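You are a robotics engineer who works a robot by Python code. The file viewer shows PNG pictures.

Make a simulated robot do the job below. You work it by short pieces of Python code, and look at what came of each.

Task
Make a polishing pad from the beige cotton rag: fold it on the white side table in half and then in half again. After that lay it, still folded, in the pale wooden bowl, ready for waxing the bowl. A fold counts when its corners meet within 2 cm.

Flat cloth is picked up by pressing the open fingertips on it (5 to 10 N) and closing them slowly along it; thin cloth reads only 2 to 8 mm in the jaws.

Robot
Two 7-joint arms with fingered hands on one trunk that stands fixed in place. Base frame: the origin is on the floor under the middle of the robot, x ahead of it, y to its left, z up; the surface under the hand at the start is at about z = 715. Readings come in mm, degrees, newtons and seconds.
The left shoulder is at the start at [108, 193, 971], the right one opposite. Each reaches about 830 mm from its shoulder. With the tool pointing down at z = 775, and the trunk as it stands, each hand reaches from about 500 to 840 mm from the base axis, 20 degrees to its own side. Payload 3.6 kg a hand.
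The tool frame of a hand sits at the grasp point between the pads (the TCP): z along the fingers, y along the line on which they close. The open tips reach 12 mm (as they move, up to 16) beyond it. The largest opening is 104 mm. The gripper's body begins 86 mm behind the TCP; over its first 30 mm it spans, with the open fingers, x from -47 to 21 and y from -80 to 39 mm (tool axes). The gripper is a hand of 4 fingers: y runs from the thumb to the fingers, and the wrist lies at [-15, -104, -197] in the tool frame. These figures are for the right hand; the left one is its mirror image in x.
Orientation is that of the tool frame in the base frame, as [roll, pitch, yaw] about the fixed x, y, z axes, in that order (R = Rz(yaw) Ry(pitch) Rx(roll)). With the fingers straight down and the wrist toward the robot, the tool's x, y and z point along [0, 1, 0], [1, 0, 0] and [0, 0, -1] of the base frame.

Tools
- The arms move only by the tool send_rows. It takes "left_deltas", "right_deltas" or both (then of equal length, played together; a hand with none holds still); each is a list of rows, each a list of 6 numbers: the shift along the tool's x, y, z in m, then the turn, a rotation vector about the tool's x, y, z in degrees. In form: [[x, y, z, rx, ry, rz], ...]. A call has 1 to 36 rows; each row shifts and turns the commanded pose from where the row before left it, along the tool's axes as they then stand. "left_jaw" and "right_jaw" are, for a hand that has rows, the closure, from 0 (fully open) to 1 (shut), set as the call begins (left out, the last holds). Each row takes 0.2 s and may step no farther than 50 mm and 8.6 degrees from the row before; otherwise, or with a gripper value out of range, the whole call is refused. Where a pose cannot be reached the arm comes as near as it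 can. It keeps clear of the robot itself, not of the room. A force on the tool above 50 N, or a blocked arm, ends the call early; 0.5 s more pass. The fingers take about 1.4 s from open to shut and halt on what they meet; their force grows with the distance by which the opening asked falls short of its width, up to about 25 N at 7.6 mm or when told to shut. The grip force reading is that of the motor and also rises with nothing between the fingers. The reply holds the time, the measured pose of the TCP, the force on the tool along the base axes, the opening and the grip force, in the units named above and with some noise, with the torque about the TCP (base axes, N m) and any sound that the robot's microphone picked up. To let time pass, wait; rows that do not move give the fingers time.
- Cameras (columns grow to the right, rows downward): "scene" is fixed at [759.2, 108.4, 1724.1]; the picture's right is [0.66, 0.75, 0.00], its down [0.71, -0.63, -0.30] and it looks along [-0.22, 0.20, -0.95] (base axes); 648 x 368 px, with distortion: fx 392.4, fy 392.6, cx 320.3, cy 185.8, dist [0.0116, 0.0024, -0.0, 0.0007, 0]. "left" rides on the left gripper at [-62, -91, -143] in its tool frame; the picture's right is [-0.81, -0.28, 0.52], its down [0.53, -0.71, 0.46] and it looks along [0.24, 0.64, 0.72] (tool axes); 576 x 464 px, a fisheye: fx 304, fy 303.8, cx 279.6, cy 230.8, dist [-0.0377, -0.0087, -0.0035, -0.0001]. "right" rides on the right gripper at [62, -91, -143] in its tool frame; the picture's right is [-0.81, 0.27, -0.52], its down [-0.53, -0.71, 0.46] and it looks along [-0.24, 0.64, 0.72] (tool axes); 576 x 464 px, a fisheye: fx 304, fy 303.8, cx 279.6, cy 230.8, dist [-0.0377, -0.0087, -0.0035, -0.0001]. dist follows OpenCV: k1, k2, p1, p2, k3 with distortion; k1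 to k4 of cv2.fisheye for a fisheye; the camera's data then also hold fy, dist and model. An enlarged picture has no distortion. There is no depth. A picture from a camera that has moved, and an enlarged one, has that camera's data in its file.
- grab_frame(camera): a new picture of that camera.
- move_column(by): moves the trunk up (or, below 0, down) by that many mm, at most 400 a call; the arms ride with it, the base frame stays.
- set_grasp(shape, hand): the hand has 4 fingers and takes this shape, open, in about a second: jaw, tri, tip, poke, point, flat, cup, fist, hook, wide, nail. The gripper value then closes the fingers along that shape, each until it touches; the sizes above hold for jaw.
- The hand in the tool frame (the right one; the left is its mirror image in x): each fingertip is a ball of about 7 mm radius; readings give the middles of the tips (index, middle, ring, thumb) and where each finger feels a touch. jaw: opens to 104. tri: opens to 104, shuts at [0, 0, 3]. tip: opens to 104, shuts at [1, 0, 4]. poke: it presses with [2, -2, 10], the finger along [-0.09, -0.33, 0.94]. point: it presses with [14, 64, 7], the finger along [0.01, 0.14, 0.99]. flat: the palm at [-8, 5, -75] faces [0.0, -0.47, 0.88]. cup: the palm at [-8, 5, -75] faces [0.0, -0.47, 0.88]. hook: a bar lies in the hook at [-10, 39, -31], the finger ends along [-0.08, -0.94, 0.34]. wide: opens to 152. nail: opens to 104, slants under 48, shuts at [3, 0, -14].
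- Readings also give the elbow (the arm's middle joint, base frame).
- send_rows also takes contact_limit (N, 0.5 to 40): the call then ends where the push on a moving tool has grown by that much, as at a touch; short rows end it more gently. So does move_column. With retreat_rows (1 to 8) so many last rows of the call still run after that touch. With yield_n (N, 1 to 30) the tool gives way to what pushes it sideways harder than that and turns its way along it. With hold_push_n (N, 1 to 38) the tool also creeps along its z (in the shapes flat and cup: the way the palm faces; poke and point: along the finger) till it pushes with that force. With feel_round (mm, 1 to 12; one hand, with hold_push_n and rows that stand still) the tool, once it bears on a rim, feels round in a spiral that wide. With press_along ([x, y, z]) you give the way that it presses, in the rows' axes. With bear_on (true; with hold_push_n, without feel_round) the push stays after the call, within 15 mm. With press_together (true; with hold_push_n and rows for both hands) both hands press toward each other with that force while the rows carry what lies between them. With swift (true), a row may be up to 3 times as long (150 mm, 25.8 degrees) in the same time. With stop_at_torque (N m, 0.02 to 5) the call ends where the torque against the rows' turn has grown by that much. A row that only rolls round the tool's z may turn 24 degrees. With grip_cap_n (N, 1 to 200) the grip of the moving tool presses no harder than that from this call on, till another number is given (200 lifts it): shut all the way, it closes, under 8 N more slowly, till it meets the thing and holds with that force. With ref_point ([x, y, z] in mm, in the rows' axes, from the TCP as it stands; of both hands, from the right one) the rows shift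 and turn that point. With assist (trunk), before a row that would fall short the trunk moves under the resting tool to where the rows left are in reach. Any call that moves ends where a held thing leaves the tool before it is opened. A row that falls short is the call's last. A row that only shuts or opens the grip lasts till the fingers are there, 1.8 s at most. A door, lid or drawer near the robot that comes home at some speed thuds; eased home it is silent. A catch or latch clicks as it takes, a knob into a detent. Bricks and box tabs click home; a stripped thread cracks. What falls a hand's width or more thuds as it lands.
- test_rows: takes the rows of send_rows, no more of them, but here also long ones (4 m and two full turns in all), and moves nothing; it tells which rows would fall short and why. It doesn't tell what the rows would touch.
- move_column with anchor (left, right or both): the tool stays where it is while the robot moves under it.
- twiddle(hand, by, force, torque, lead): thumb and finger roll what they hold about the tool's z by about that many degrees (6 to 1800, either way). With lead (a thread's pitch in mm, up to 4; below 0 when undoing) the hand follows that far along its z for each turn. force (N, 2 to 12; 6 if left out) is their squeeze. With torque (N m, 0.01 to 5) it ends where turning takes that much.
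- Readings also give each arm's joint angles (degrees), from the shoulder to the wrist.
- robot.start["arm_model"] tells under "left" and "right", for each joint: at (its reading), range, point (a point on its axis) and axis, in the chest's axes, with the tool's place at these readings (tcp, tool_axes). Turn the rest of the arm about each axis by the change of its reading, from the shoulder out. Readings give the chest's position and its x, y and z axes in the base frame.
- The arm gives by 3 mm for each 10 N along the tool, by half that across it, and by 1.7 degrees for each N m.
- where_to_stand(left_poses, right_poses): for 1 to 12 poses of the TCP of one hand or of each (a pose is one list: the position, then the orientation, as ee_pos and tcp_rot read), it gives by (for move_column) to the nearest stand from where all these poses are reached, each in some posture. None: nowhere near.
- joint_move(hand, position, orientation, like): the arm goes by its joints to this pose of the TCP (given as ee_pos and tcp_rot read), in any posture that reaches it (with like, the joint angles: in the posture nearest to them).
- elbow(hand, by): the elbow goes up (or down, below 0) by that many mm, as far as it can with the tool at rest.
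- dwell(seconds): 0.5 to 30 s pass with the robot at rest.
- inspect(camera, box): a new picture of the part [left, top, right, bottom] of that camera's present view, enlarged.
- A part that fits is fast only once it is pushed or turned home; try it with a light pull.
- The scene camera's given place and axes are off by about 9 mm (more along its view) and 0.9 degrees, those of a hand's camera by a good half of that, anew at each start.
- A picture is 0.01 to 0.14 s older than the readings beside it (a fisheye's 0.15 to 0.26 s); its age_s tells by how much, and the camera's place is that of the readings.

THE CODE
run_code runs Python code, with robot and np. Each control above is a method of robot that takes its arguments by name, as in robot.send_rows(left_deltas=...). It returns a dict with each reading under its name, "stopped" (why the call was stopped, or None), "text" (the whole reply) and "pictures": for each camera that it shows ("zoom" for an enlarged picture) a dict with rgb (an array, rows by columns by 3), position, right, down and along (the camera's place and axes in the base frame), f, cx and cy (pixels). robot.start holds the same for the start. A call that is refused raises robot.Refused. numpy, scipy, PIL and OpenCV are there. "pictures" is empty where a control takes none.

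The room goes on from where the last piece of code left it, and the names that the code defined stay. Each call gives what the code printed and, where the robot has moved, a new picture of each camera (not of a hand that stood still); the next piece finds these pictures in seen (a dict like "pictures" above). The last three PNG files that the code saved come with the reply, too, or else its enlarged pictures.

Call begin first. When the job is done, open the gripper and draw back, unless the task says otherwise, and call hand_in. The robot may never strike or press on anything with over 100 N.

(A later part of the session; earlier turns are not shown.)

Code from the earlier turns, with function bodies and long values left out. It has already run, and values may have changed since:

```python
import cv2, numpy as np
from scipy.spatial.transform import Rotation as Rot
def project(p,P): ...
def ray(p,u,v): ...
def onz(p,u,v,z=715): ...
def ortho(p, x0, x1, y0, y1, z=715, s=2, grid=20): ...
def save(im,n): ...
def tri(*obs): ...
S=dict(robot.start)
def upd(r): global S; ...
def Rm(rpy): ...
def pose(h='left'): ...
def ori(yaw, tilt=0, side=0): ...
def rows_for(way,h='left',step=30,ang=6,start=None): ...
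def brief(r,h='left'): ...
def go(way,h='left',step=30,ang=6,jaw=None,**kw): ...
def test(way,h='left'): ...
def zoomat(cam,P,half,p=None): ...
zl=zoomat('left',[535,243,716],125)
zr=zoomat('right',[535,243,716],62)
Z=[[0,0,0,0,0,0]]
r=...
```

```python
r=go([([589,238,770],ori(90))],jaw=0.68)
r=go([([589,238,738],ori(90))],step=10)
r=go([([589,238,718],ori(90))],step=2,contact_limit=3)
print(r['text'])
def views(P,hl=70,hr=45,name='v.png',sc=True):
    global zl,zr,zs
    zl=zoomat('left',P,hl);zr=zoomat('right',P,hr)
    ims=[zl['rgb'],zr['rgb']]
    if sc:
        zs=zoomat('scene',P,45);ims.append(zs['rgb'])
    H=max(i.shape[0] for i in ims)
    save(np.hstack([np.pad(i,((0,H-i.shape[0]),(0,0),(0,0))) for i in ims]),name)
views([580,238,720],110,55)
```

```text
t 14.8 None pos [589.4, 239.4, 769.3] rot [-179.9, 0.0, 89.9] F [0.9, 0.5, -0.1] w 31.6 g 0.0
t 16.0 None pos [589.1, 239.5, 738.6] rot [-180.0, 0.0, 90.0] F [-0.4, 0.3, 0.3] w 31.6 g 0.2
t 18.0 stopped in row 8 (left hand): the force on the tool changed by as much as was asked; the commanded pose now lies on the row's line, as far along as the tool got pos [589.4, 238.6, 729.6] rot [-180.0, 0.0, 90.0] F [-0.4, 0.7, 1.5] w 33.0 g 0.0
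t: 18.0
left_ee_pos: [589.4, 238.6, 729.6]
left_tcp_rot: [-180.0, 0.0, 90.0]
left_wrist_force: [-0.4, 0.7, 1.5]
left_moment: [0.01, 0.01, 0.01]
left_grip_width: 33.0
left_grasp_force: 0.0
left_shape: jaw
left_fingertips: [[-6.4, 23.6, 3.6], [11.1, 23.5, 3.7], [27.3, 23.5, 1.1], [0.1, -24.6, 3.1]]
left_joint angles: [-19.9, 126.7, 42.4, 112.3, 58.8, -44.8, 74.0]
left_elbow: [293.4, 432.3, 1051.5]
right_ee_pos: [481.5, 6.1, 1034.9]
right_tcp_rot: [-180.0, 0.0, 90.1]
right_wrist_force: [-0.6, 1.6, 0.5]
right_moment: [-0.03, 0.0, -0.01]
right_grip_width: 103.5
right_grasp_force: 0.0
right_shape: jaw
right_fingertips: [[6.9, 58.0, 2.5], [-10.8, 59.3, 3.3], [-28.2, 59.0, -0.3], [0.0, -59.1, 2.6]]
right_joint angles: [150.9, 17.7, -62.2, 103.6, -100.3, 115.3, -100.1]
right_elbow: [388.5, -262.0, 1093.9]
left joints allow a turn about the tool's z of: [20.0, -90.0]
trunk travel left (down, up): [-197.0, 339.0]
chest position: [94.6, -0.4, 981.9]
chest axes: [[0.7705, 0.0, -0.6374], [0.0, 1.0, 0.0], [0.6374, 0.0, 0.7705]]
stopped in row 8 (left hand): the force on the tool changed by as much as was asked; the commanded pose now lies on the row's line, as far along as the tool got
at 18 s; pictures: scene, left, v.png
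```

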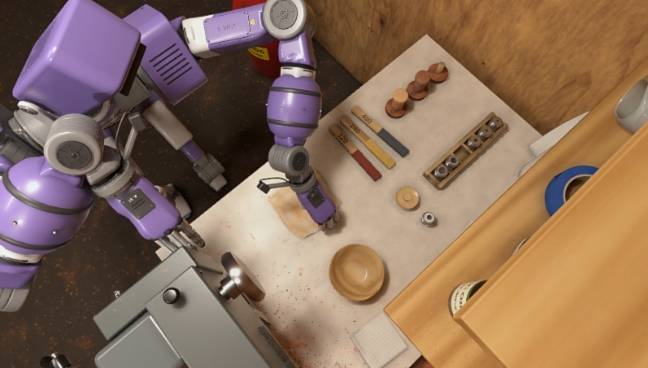

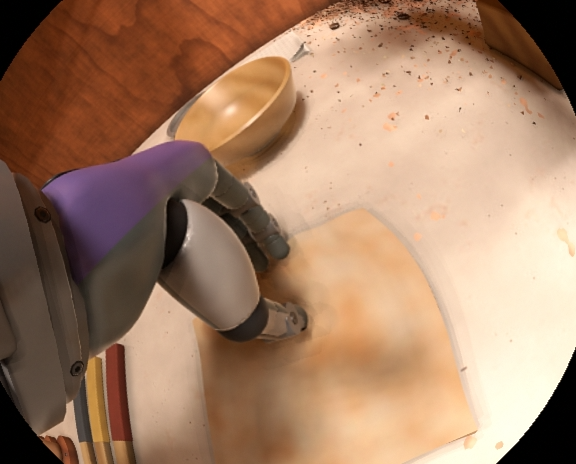

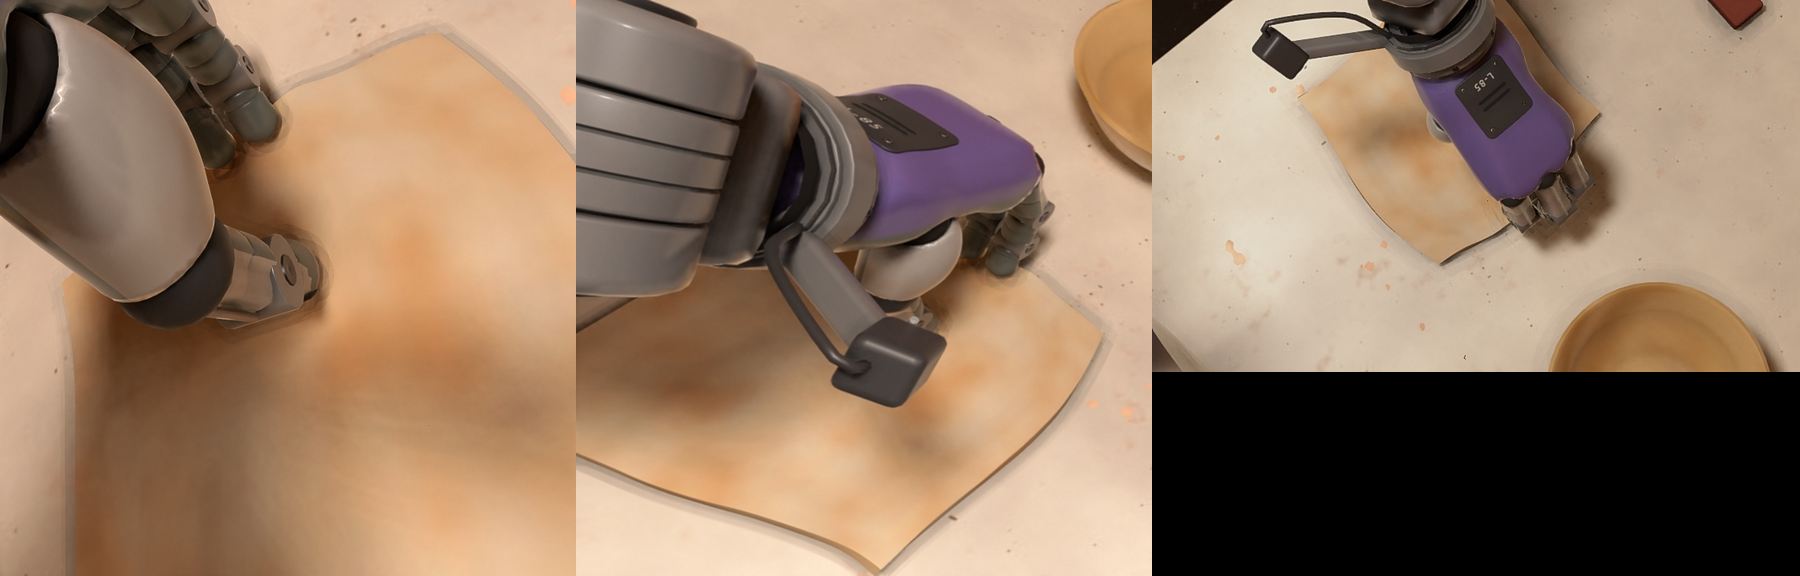

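```python
r=upd(robot.send_rows(left_deltas=Z*6,hold_push_n=6));brief(r);print(r['left_fingertips'])
for j in [0.72,0.76,0.80,0.84]:
    r=upd(robot.send_rows(left_deltas=Z*3,left_jaw=j,hold_push_n=6));brief(r);print(r['left_fingertips'])
print(r['text'])
views([590,238,720],90,45)
```

```text
t 19.3 None pos [589.6, 238.7, 729.7] rot [179.9, -0.1, 89.9] F [-0.5, 0.6, 4.9] w 33.1 g 0.1
[[-6.4, 23.6, 3.6], [11.1, 23.5, 3.7], [27.3, 23.5, 1.1], [0.1, -24.6, 3.1]]
t 20.6 None pos [590.2, 237.2, 727.9] rot [179.8, -0.1, 89.8] F [0.0, -0.3, 7.0] w 22.7 g 0.9
[[-5.1, 15.8, 3.1], [10.4, 17.3, 2.5], [26.5, 14.7, 1.5], [-0.4, -13.2, 1.0]]
t 21.7 None pos [588.9, 238.4, 728.2] rot [179.8, -0.1, 89.9] F [-0.2, 0.0, 8.3] w 24.8 g 0.1
[[-6.2, 18.6, 4.5], [10.2, 18.7, 2.3], [27.3, 20.2, 0.6], [-0.5, -19.5, 3.0]]
t 23.0 None pos [589.6, 237.1, 727.4] rot [179.8, -0.1, 89.9] F [0.0, 0.8, 6.5] w 14.1 g 1.4
[[-5.3, 9.7, 3.0], [11.4, 13.1, 3.2], [26.9, 9.4, 0.4], [-1.0, -9.2, 2.1]]
t 24.1 None pos [590.3, 238.1, 728.5] rot [179.9, -0.1, 89.9] F [0.6, -1.2, 6.7] w 17.6 g 0.0
[[-6.1, 16.2, 3.1], [11.3, 15.6, 4.7], [26.7, 15.8, 1.2], [0.6, -15.6, 3.3]]
t: 24.1
left_ee_pos: [590.3, 238.1, 728.5]
left_tcp_rot: [179.9, -0.1, 89.9]
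left_wrist_force: [0.6, -1.2, 6.7]
left_mean force: [-0.03, 0.28, 7.04]
left_moment: [-0.02, 0.0, -0.05]
left_grip_width: 17.6
left_grasp_force: 0.0
left_shape: jaw
left_fingertips: [[-6.1, 16.2, 3.1], [11.3, 15.6, 4.7], [26.7, 15.8, 1.2], [0.6, -15.6, 3.3]]
left_joint angles: [-20.1, 126.7, 42.3, 112.4, 58.2, -44.6, 74.5]
left_elbow: [295.3, 429.9, 1049.5]
right_ee_pos: [481.2, 5.9, 1035.1]
right_tcp_rot: [-180.0, 0.0, 90.1]
right_wrist_force: [0.2, -0.1, 0.0]
right_mean force: [-0.28, -0.62, -0.35]
right_moment: [-0.01, -0.02, 0.01]
right_grip_width: 103.5
right_grasp_force: 0.2
right_shape: jaw
right_fingertips: [[6.9, 58.0, 2.5], [-10.8, 59.3, 3.3], [-28.2, 59.0, -0.3], [0.0, -59.1, 2.6]]
right_joint angles: [150.9, 17.7, -62.2, 103.6, -100.3, 115.3, -100.1]
right_elbow: [388.5, -262.0, 1093.9]
left joints allow a turn about the tool's z of: [20.0, -90.0]
trunk travel left (down, up): [-197.0, 339.0]
chest position: [94.4, -0.6, 982.0]
chest axes: [[0.7707, 0.0001, -0.6372], [0.0, 1.0, 0.0002], [0.6372, -0.0001, 0.7707]]
at 24 s; pictures: scene, left, v.png
```

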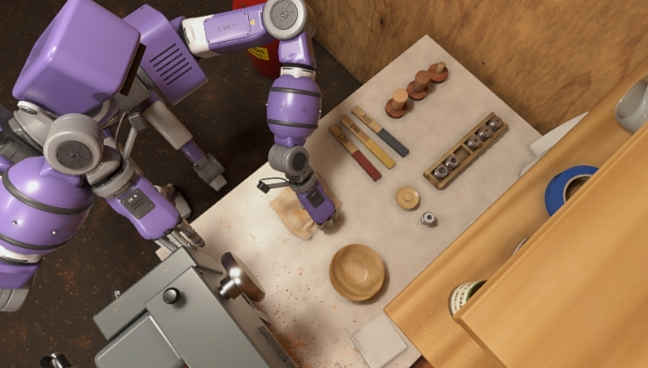

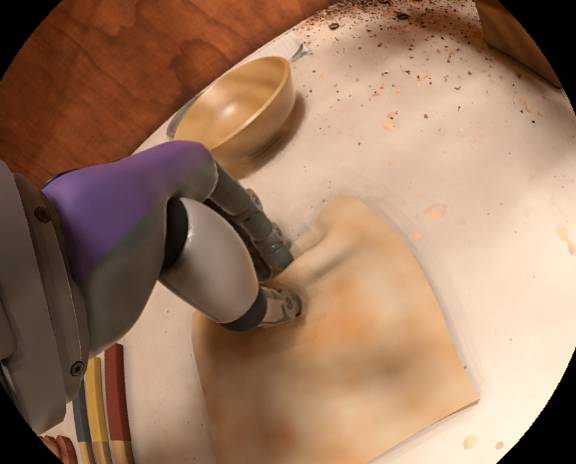

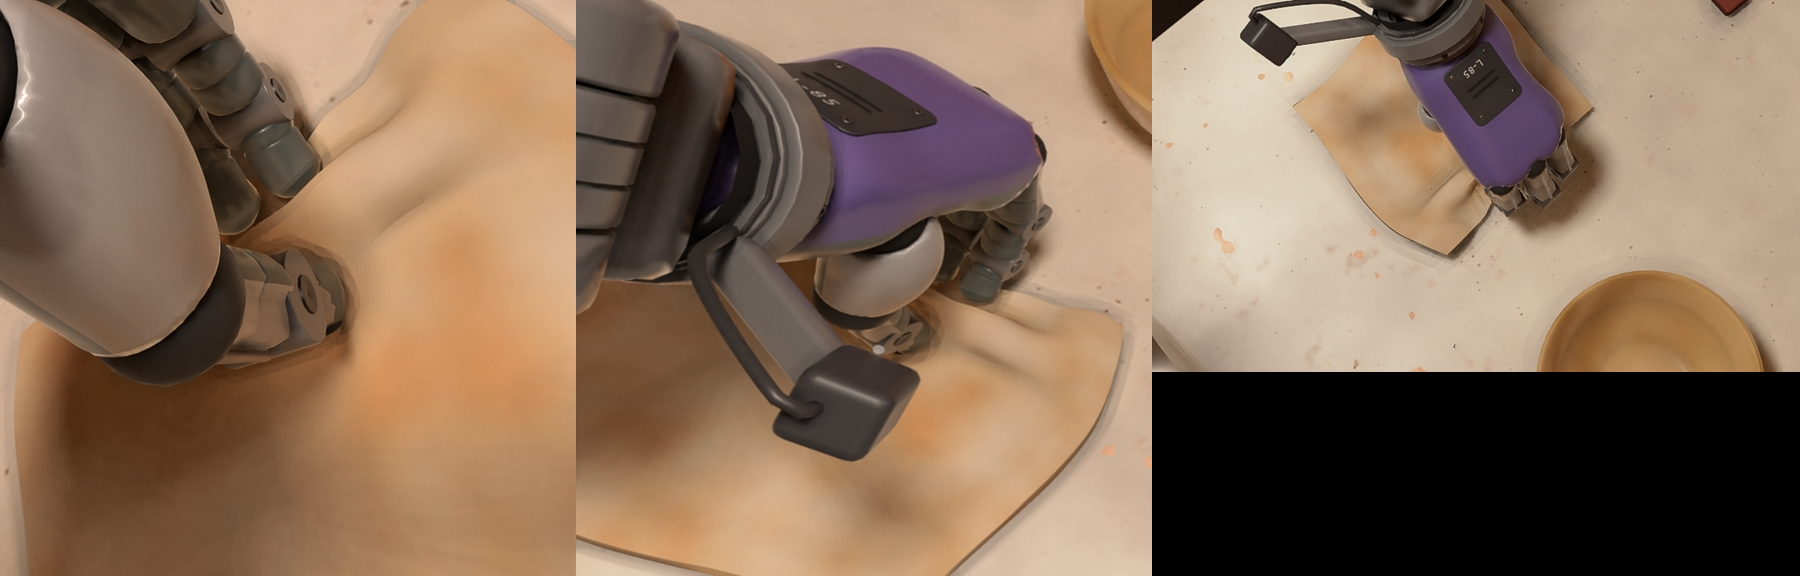

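```python
r=upd(robot.send_rows(left_deltas=Z*8,left_jaw=1.0,hold_push_n=6,grip_cap_n=12));brief(r);print(r['left_fingertips'])
print([l for l in r['text'].split('\n') if 'touch' in l or 'feel' in l])
p,R=pose()
r=go([(p+[-2,0,20],ori(90))],step=4);print(r['left_fingertips'])
print(r['text'])
views([590,238,730],110,55)
```

```text
t 26.0 None pos [589.3, 235.7, 730.3] rot [180.0, 0.0, 89.9] F [-0.4, 0.7, 6.1] w 0.0 g 12.2
[[-5.9, 6.1, 5.1], [11.8, 4.8, 4.5], [27.3, -0.5, 0.3], [0.1, -8.9, 4.0]]
[]
t 27.5 None pos [586.9, 236.9, 746.4] rot [180.0, 0.0, 89.9] F [0.8, -0.1, -0.6] w 0.0 g 12.5
[[-5.9, 6.1, 5.1], [11.2, 5.1, 4.4], [27.3, -0.5, 0.3], [0.1, -8.9, 4.0]]
t: 27.5
left_ee_pos: [586.9, 236.9, 746.4]
left_tcp_rot: [180.0, 0.0, 89.9]
left_wrist_force: [0.8, -0.1, -0.6]
left_moment: [-0.01, -0.01, -0.01]
left_grip_width: 0.0
left_grasp_force: 12.5
left_shape: jaw
left_fingertips: [[-5.9, 6.1, 5.1], [11.2, 5.1, 4.4], [27.3, -0.5, 0.3], [0.1, -8.9, 4.0]]
left_joint angles: [-17.1, 126.3, 42.3, 113.2, 61.8, -45.9, 72.0]
left_elbow: [288.1, 431.0, 1060.9]
right_ee_pos: [481.6, 6.1, 1035.0]
right_tcp_rot: [-180.0, 0.0, 90.1]
right_wrist_force: [-0.6, 0.2, 0.5]
right_moment: [-0.01, 0.04, 0.01]
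right_grip_width: 103.5
right_grasp_force: 0.0
right_shape: jaw
right_fingertips: [[6.9, 58.0, 2.5], [-10.8, 59.3, 3.3], [-28.2, 59.0, -0.3], [0.0, -59.1, 2.6]]
right_joint angles: [150.9, 17.7, -62.2, 103.6, -100.3, 115.3, -100.1]
right_elbow: [388.5, -262.0, 1093.9]
left joints allow a turn about the tool's z of: [20.0, -90.0]
trunk travel left (down, up): [-197.0, 339.0]
chest position: [94.7, -0.4, 981.9]
chest axes: [[0.7704, 0.0, -0.6375], [0.0, 1.0, 0.0], [0.6375, 0.0, 0.7704]]
at 28 s; pictures: scene, left, v.png
```

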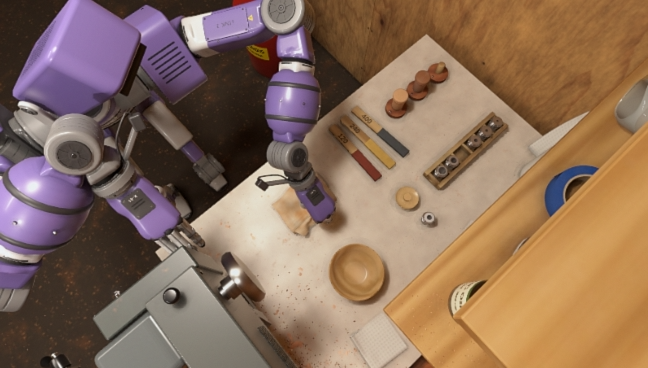

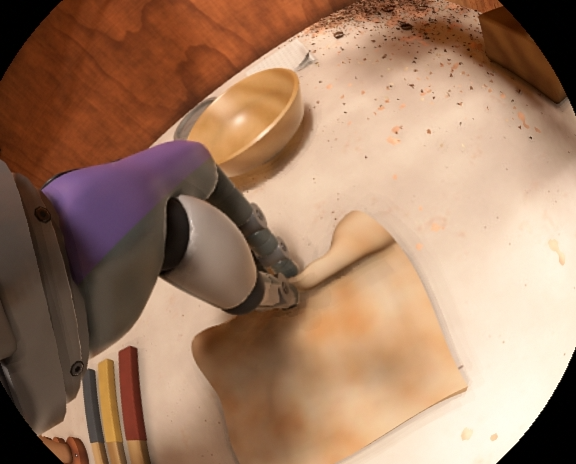

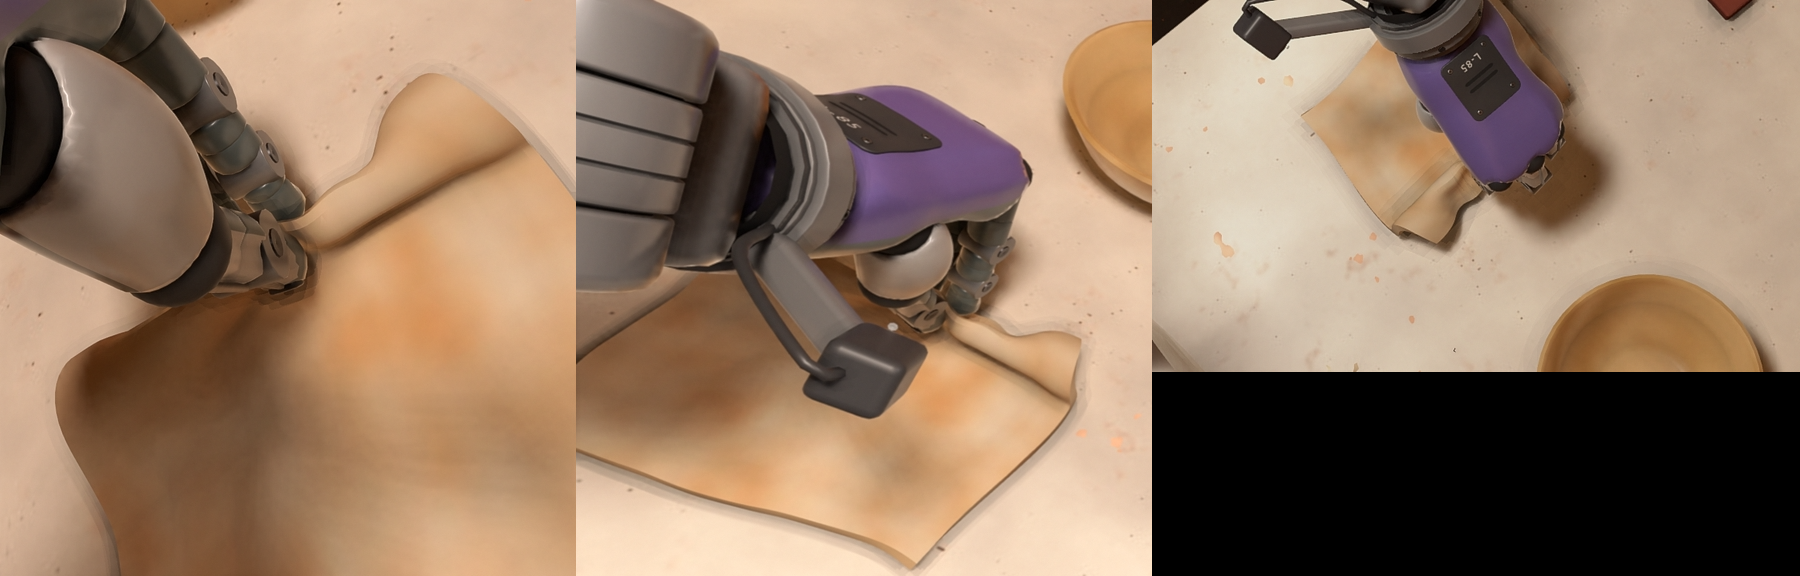

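```python
r=go([([580,238,765],ori(90)),([565,238,782],ori(90))],step=4);print(r['left_fingertips'])
views([550,238,730],140,62)
save(np.hstack([ortho(q,430,650,130,350,z=717,s=3) for q in (seen['left'] if False else zl,zr)]),'o.png')
```

```text
t 30.3 None pos [564.4, 239.3, 780.8] rot [180.0, 0.0, 90.4] F [-0.4, -0.6, 0.3] w 0.0 g 11.9
[[-5.9, 6.1, 5.1], [11.2, 5.1, 4.4], [27.3, -0.5, 0.3], [0.1, -8.9, 4.0]]
at 30 s; pictures: scene, left, v.png, o.png
```

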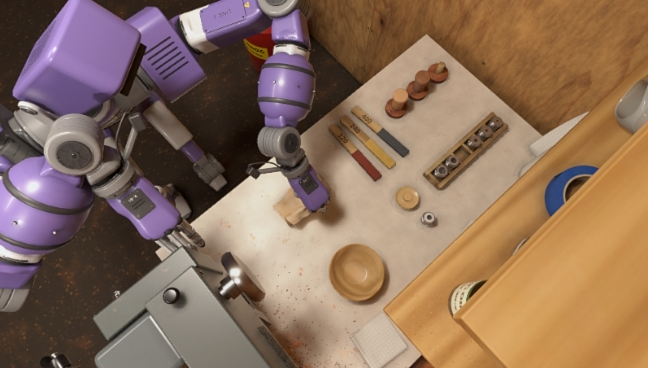

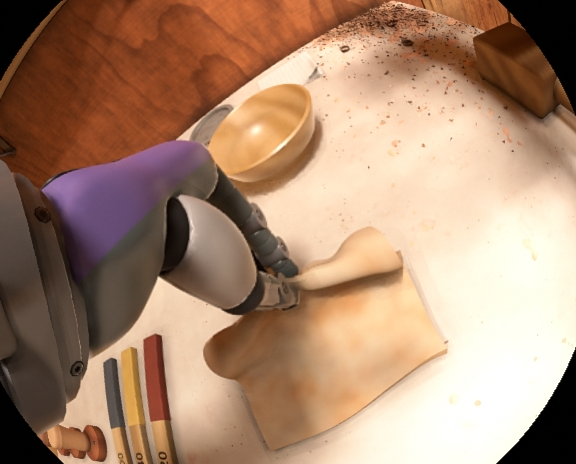

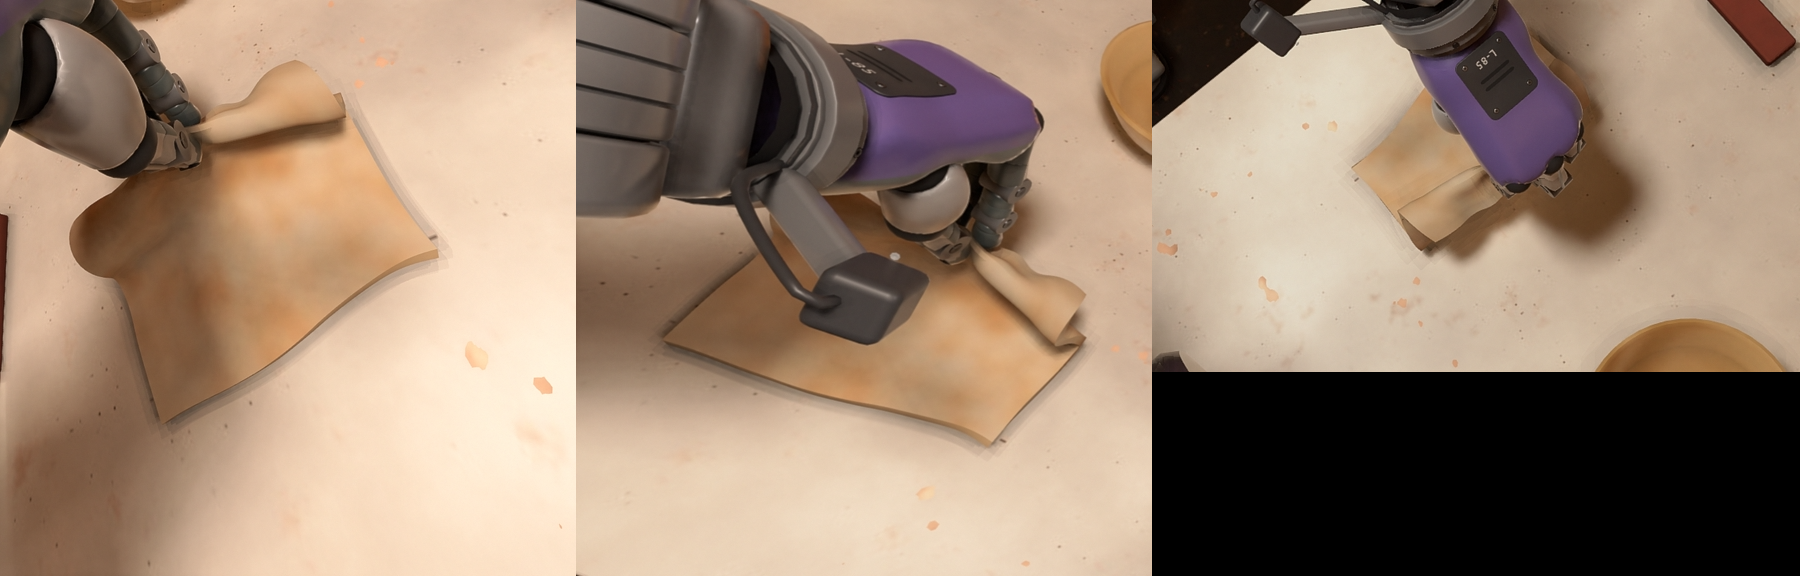

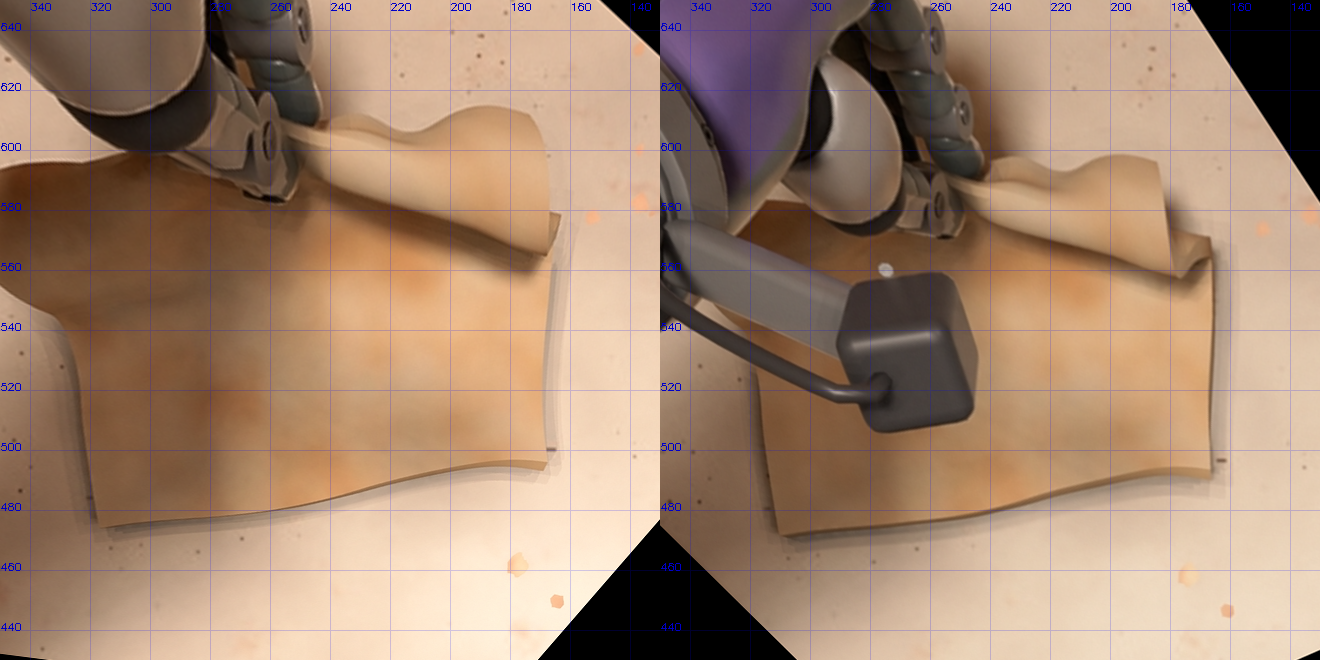

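```python
for n,a,b in [('C',(294,61),(508,293)),('B',(346,117),(483,345)),('A',(342,94),(509,338)),('NR',(437,251),(415,441)),('NL',(165,421),(89,341))]:
    print(n,tri((zl,*a),(zr,*b)))
z1=zoomat('left',[565,190,745],55);z2=zoomat('right',[565,190,745],25);z3=zoomat('scene',[555,220,745],32);z4=zoomat('left',[560,300,745],55)
save(np.vstack([np.hstack([z1['rgb'],z2['rgb']]),np.hstack([z4['rgb'],cv2.resize(z3['rgb'][:,140:508],(576,576))])]),'v.png')
```

```text
C (array([574.4, 173.5, 770.1]), [2.2, 2.2])
B (array([549.4, 168.6, 747.8]), [1.8, 1.8])
A (array([564.8, 163.4, 737.1]), [2.3, 2.3])
NR (array([495.3, 168.2, 712.1]), [0.5, 0.5])
NL (array([473.1, 310.6, 718.7]), [2.9, 2.9])
at 30 s; pictures: v.png
```

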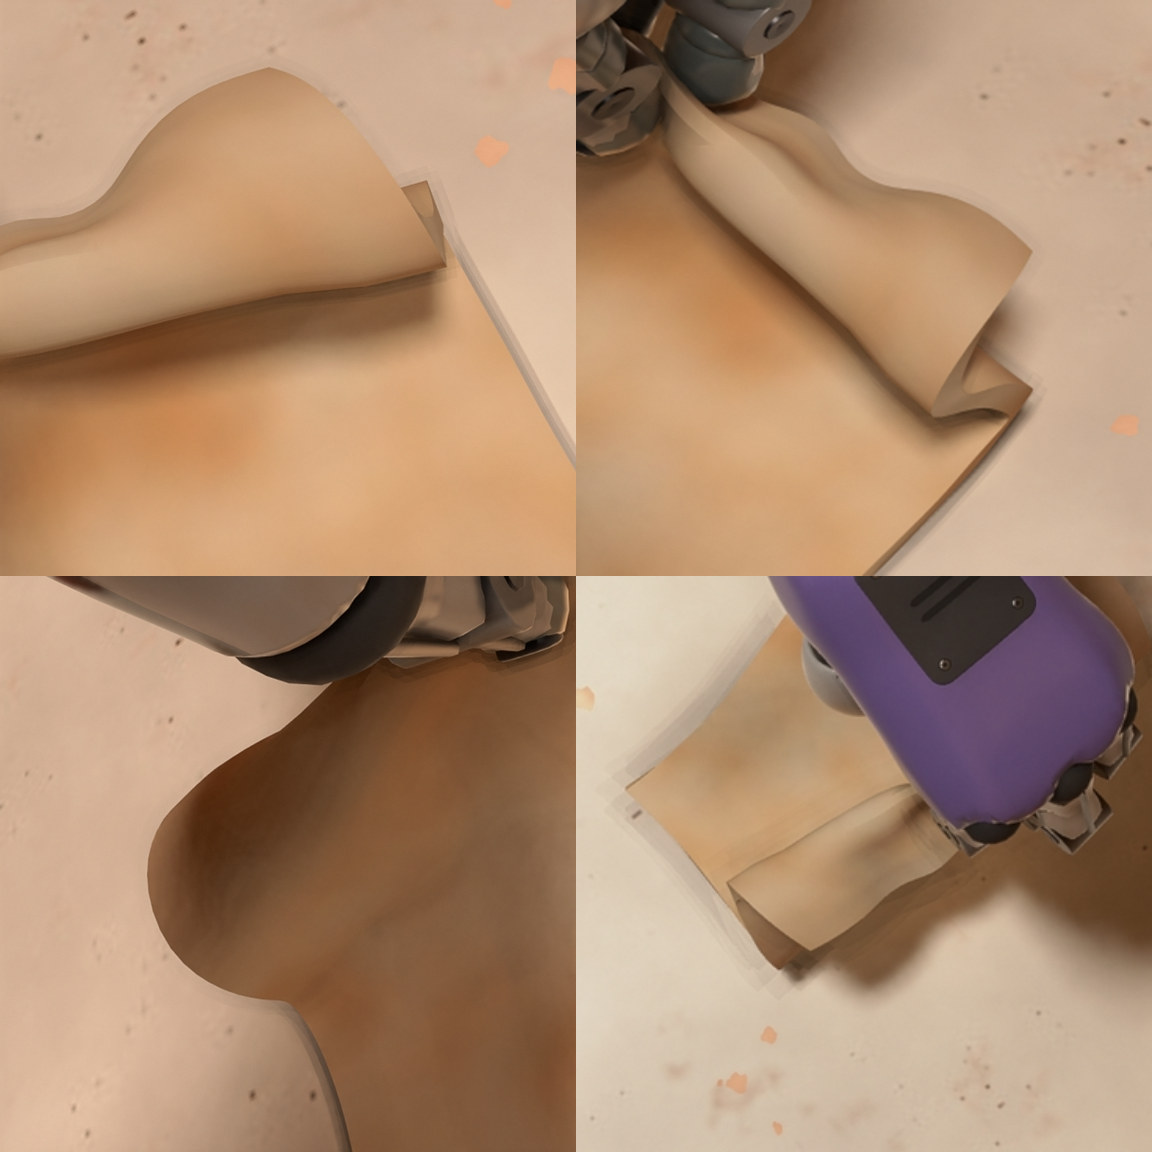

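```python
way=[([545,240,786],ori(90,-20)),([525,240,780],ori(90,-40))]
print(test(way))
r=go(way,step=4,ang=3)
views([540,238,740],140,62)
```

```text
every row is in reach
left fingertips at the last pose, as now bent (base frame): [[534.0, 234.0, 781.0], [532.0, 251.0, 781.0], [526.0, 267.0, 781.0], [522.0, 240.0, 772.0]]
t 33.8 None pos [526.2, 239.3, 780.1] rot [140.0, 0.3, 89.7] F [0.3, 0.3, -0.1] w 0.0 g 12.3
at 34 s; pictures: scene, left, v.png
```

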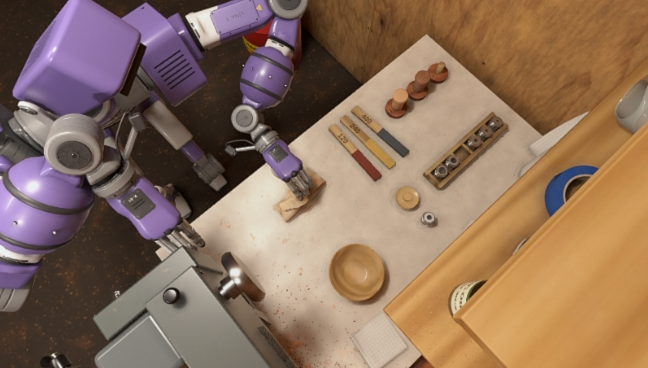

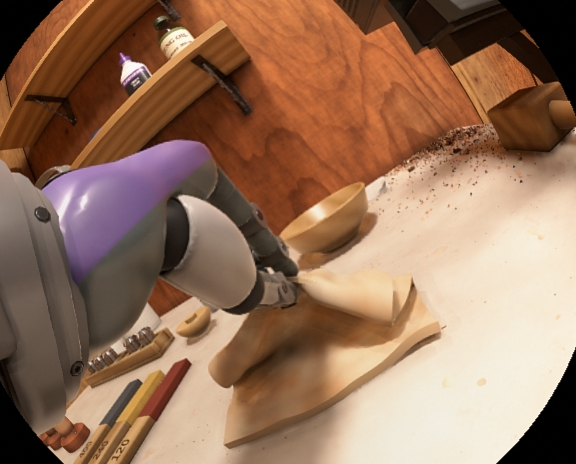

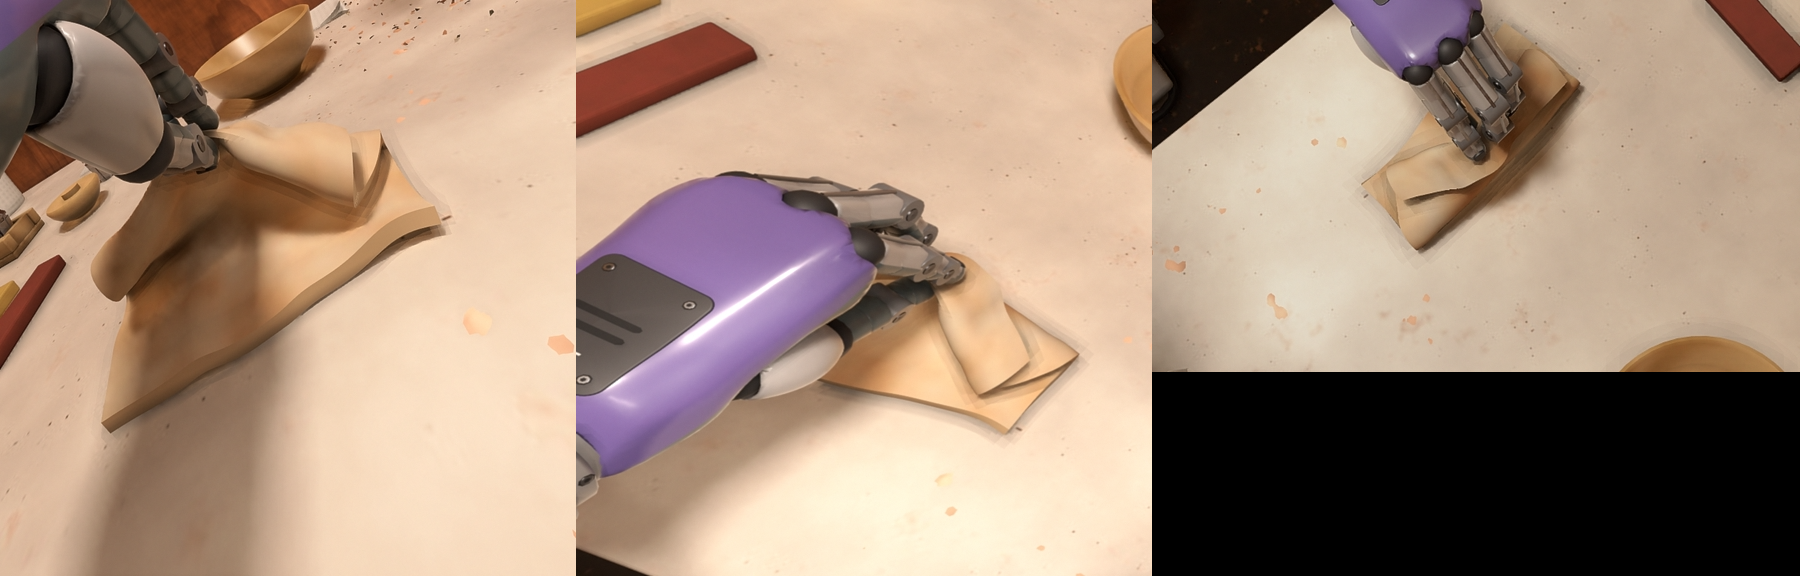

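```python
z1=zoomat('left',[525,190,745],60);z2=zoomat('right',[535,200,745],28);z3=zoomat('scene',[535,225,745],31);z4=zoomat('left',[525,300,745],60)
save(np.vstack([np.hstack([z1['rgb'],z2['rgb']]),np.hstack([z4['rgb'],cv2.resize(z3['rgb'][:,140:508],(576,576))])]),'v.png')
```

```text
at 34 s; pictures: v.png
```

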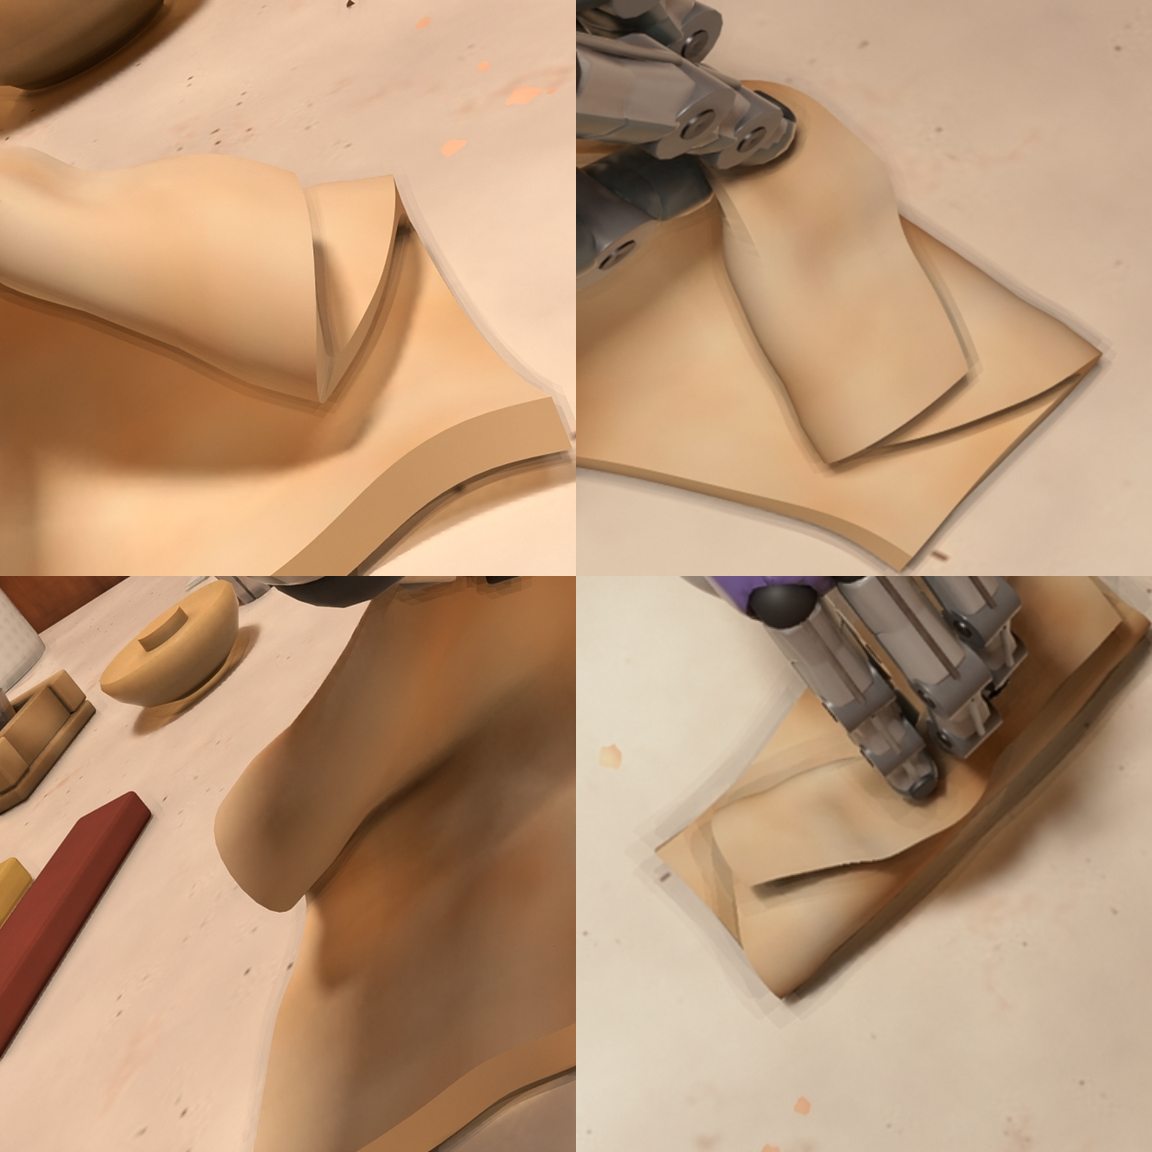

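```python
pts={}
for n,a,b in [('C',(295,172),(395,372)),('B',(322,402),(257,464)),('A',(395,177),(526,354)),('NR',(553,398),(335,556))]:
    pts[n],e=tri((z1,*a),(z2,*b));print(n,pts[n],e)
for a,b in [('C','B'),('B','A'),('A','NR')]:print(a,b,np.linalg.norm(pts[a]-pts[b]))
```

```text
C [522.5 176.4 753.7] [1.8, 1.8]
B [499.4 188.6 735.9] [2.3, 2.3]
A [545.5 163.9 733.3] [1.8, 1.8]
NR [492.  166.  728.7] [1.5, 1.5]
C B 31.61154852265234
B A 52.36468275469643
A NR 53.73844061749465
at 34 s; pictures: none, as the robot has not moved
```

```python
way=[([548,244,765],ori(98,-30))]
r=go(way,step=4,ang=3)
views([540,238,740],140,55,'v1.png')
way=[([532,243,758],ori(98,-30)),([518,241,746],ori(98,-30))]
r=go(way,step=4,ang=3)
views([540,238,740],140,55,'v2.png')
```

```text
t 35.9 None pos [547.6, 245.7, 767.3] rot [149.8, 0.0, 98.0] F [0.2, 0.5, 0.3] w 0.0 g 12.0
t 38.4 None pos [517.4, 239.7, 744.7] rot [149.9, 0.0, 97.9] F [-0.1, -0.2, -0.4] w 0.0 g 11.5
at 38 s; pictures: scene, left, v1.png, v2.png
```

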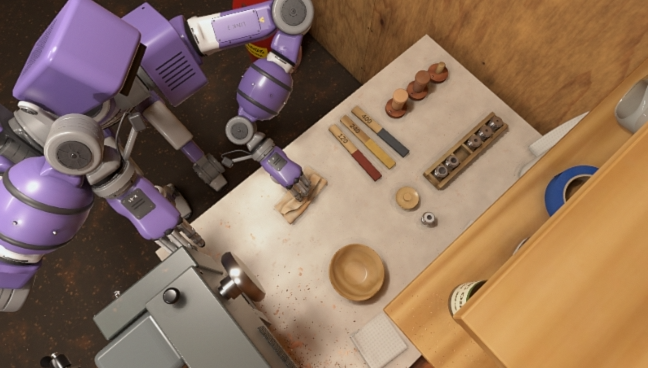

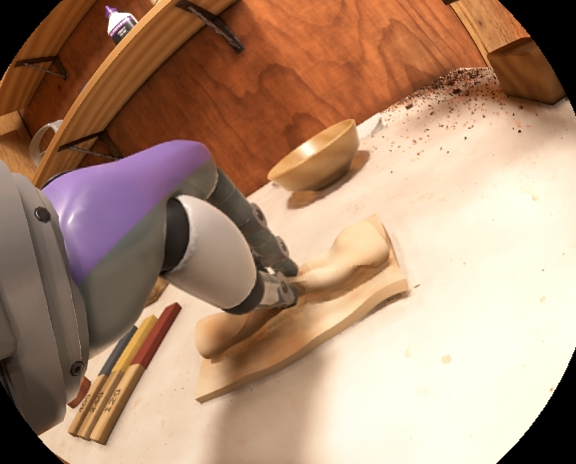

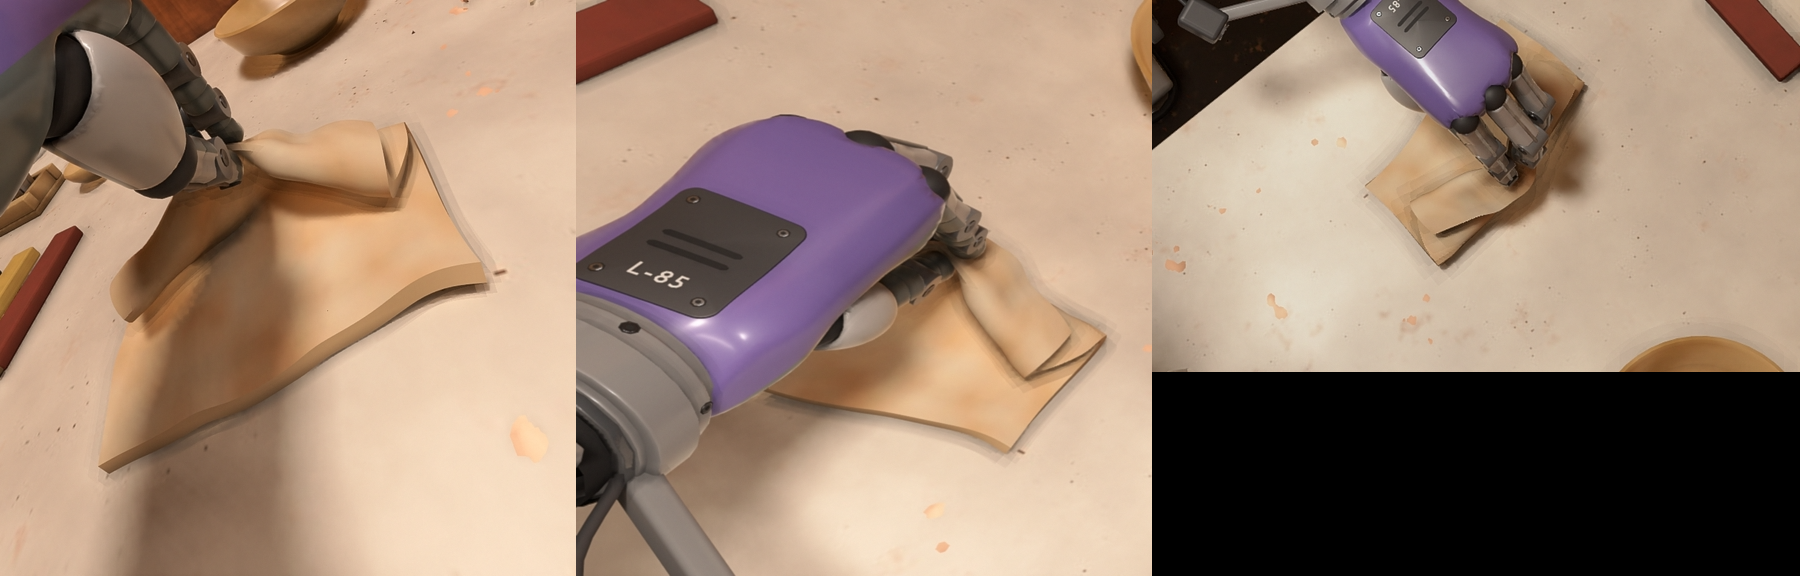

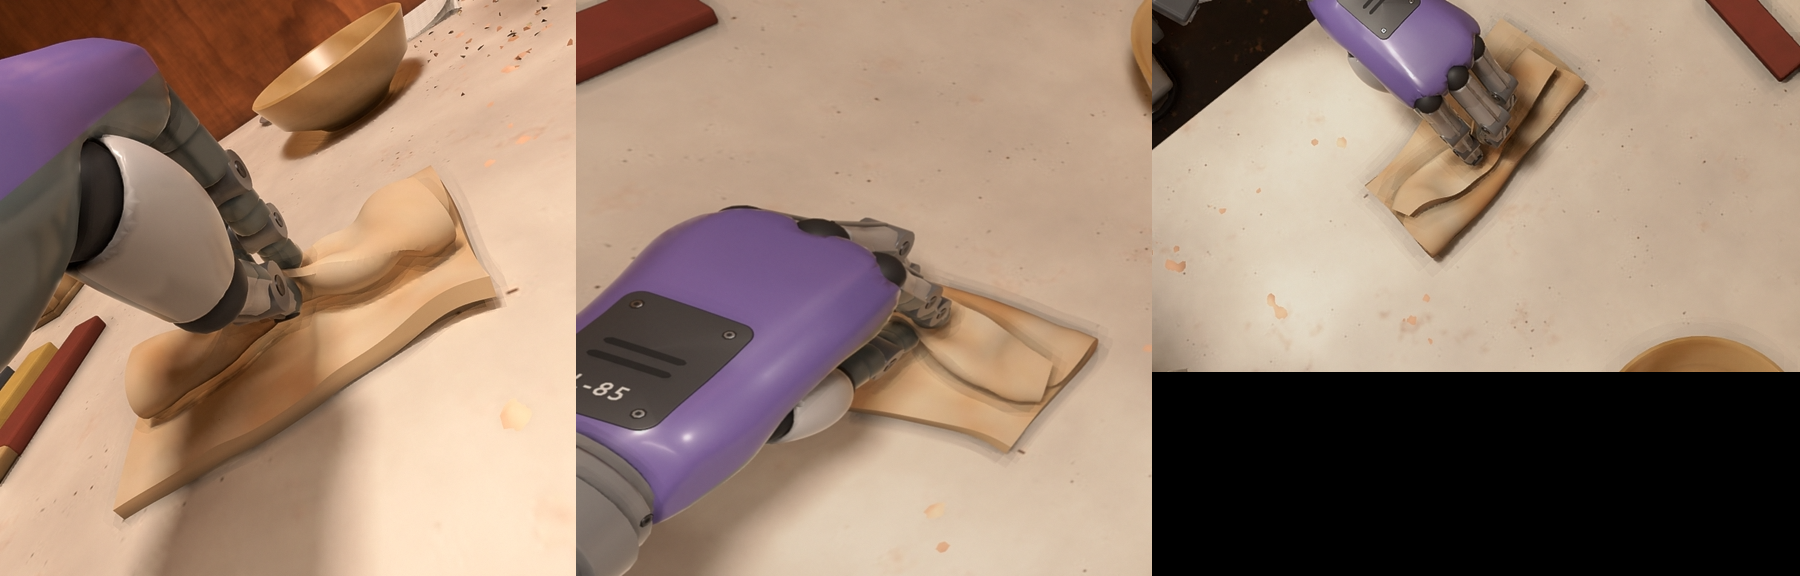

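```python
def quad(Pr,Pl,Pc,hl=60,hr=28):
    global z1,z2,z3,z4
    z1=zoomat('left',Pr,hl);z2=zoomat('right',Pr,hr);z3=zoomat('scene',Pc,31);z4=zoomat('left',Pl,hl)
    f=lambda a:cv2.resize(a,(576,576))
    save(np.vstack([np.hstack([f(z1['rgb']),f(z2['rgb'])]),np.hstack([f(z4['rgb']),cv2.resize(z3['rgb'][:,140:508],(576,576))])]),'v.png')
quad([525,185,735],[505,305,730],[525,225,735])
save(ortho(zr,430,650,130,350,z=724,s=4),'o.png')
```

```text
at 38 s; pictures: v.png, o.png
```

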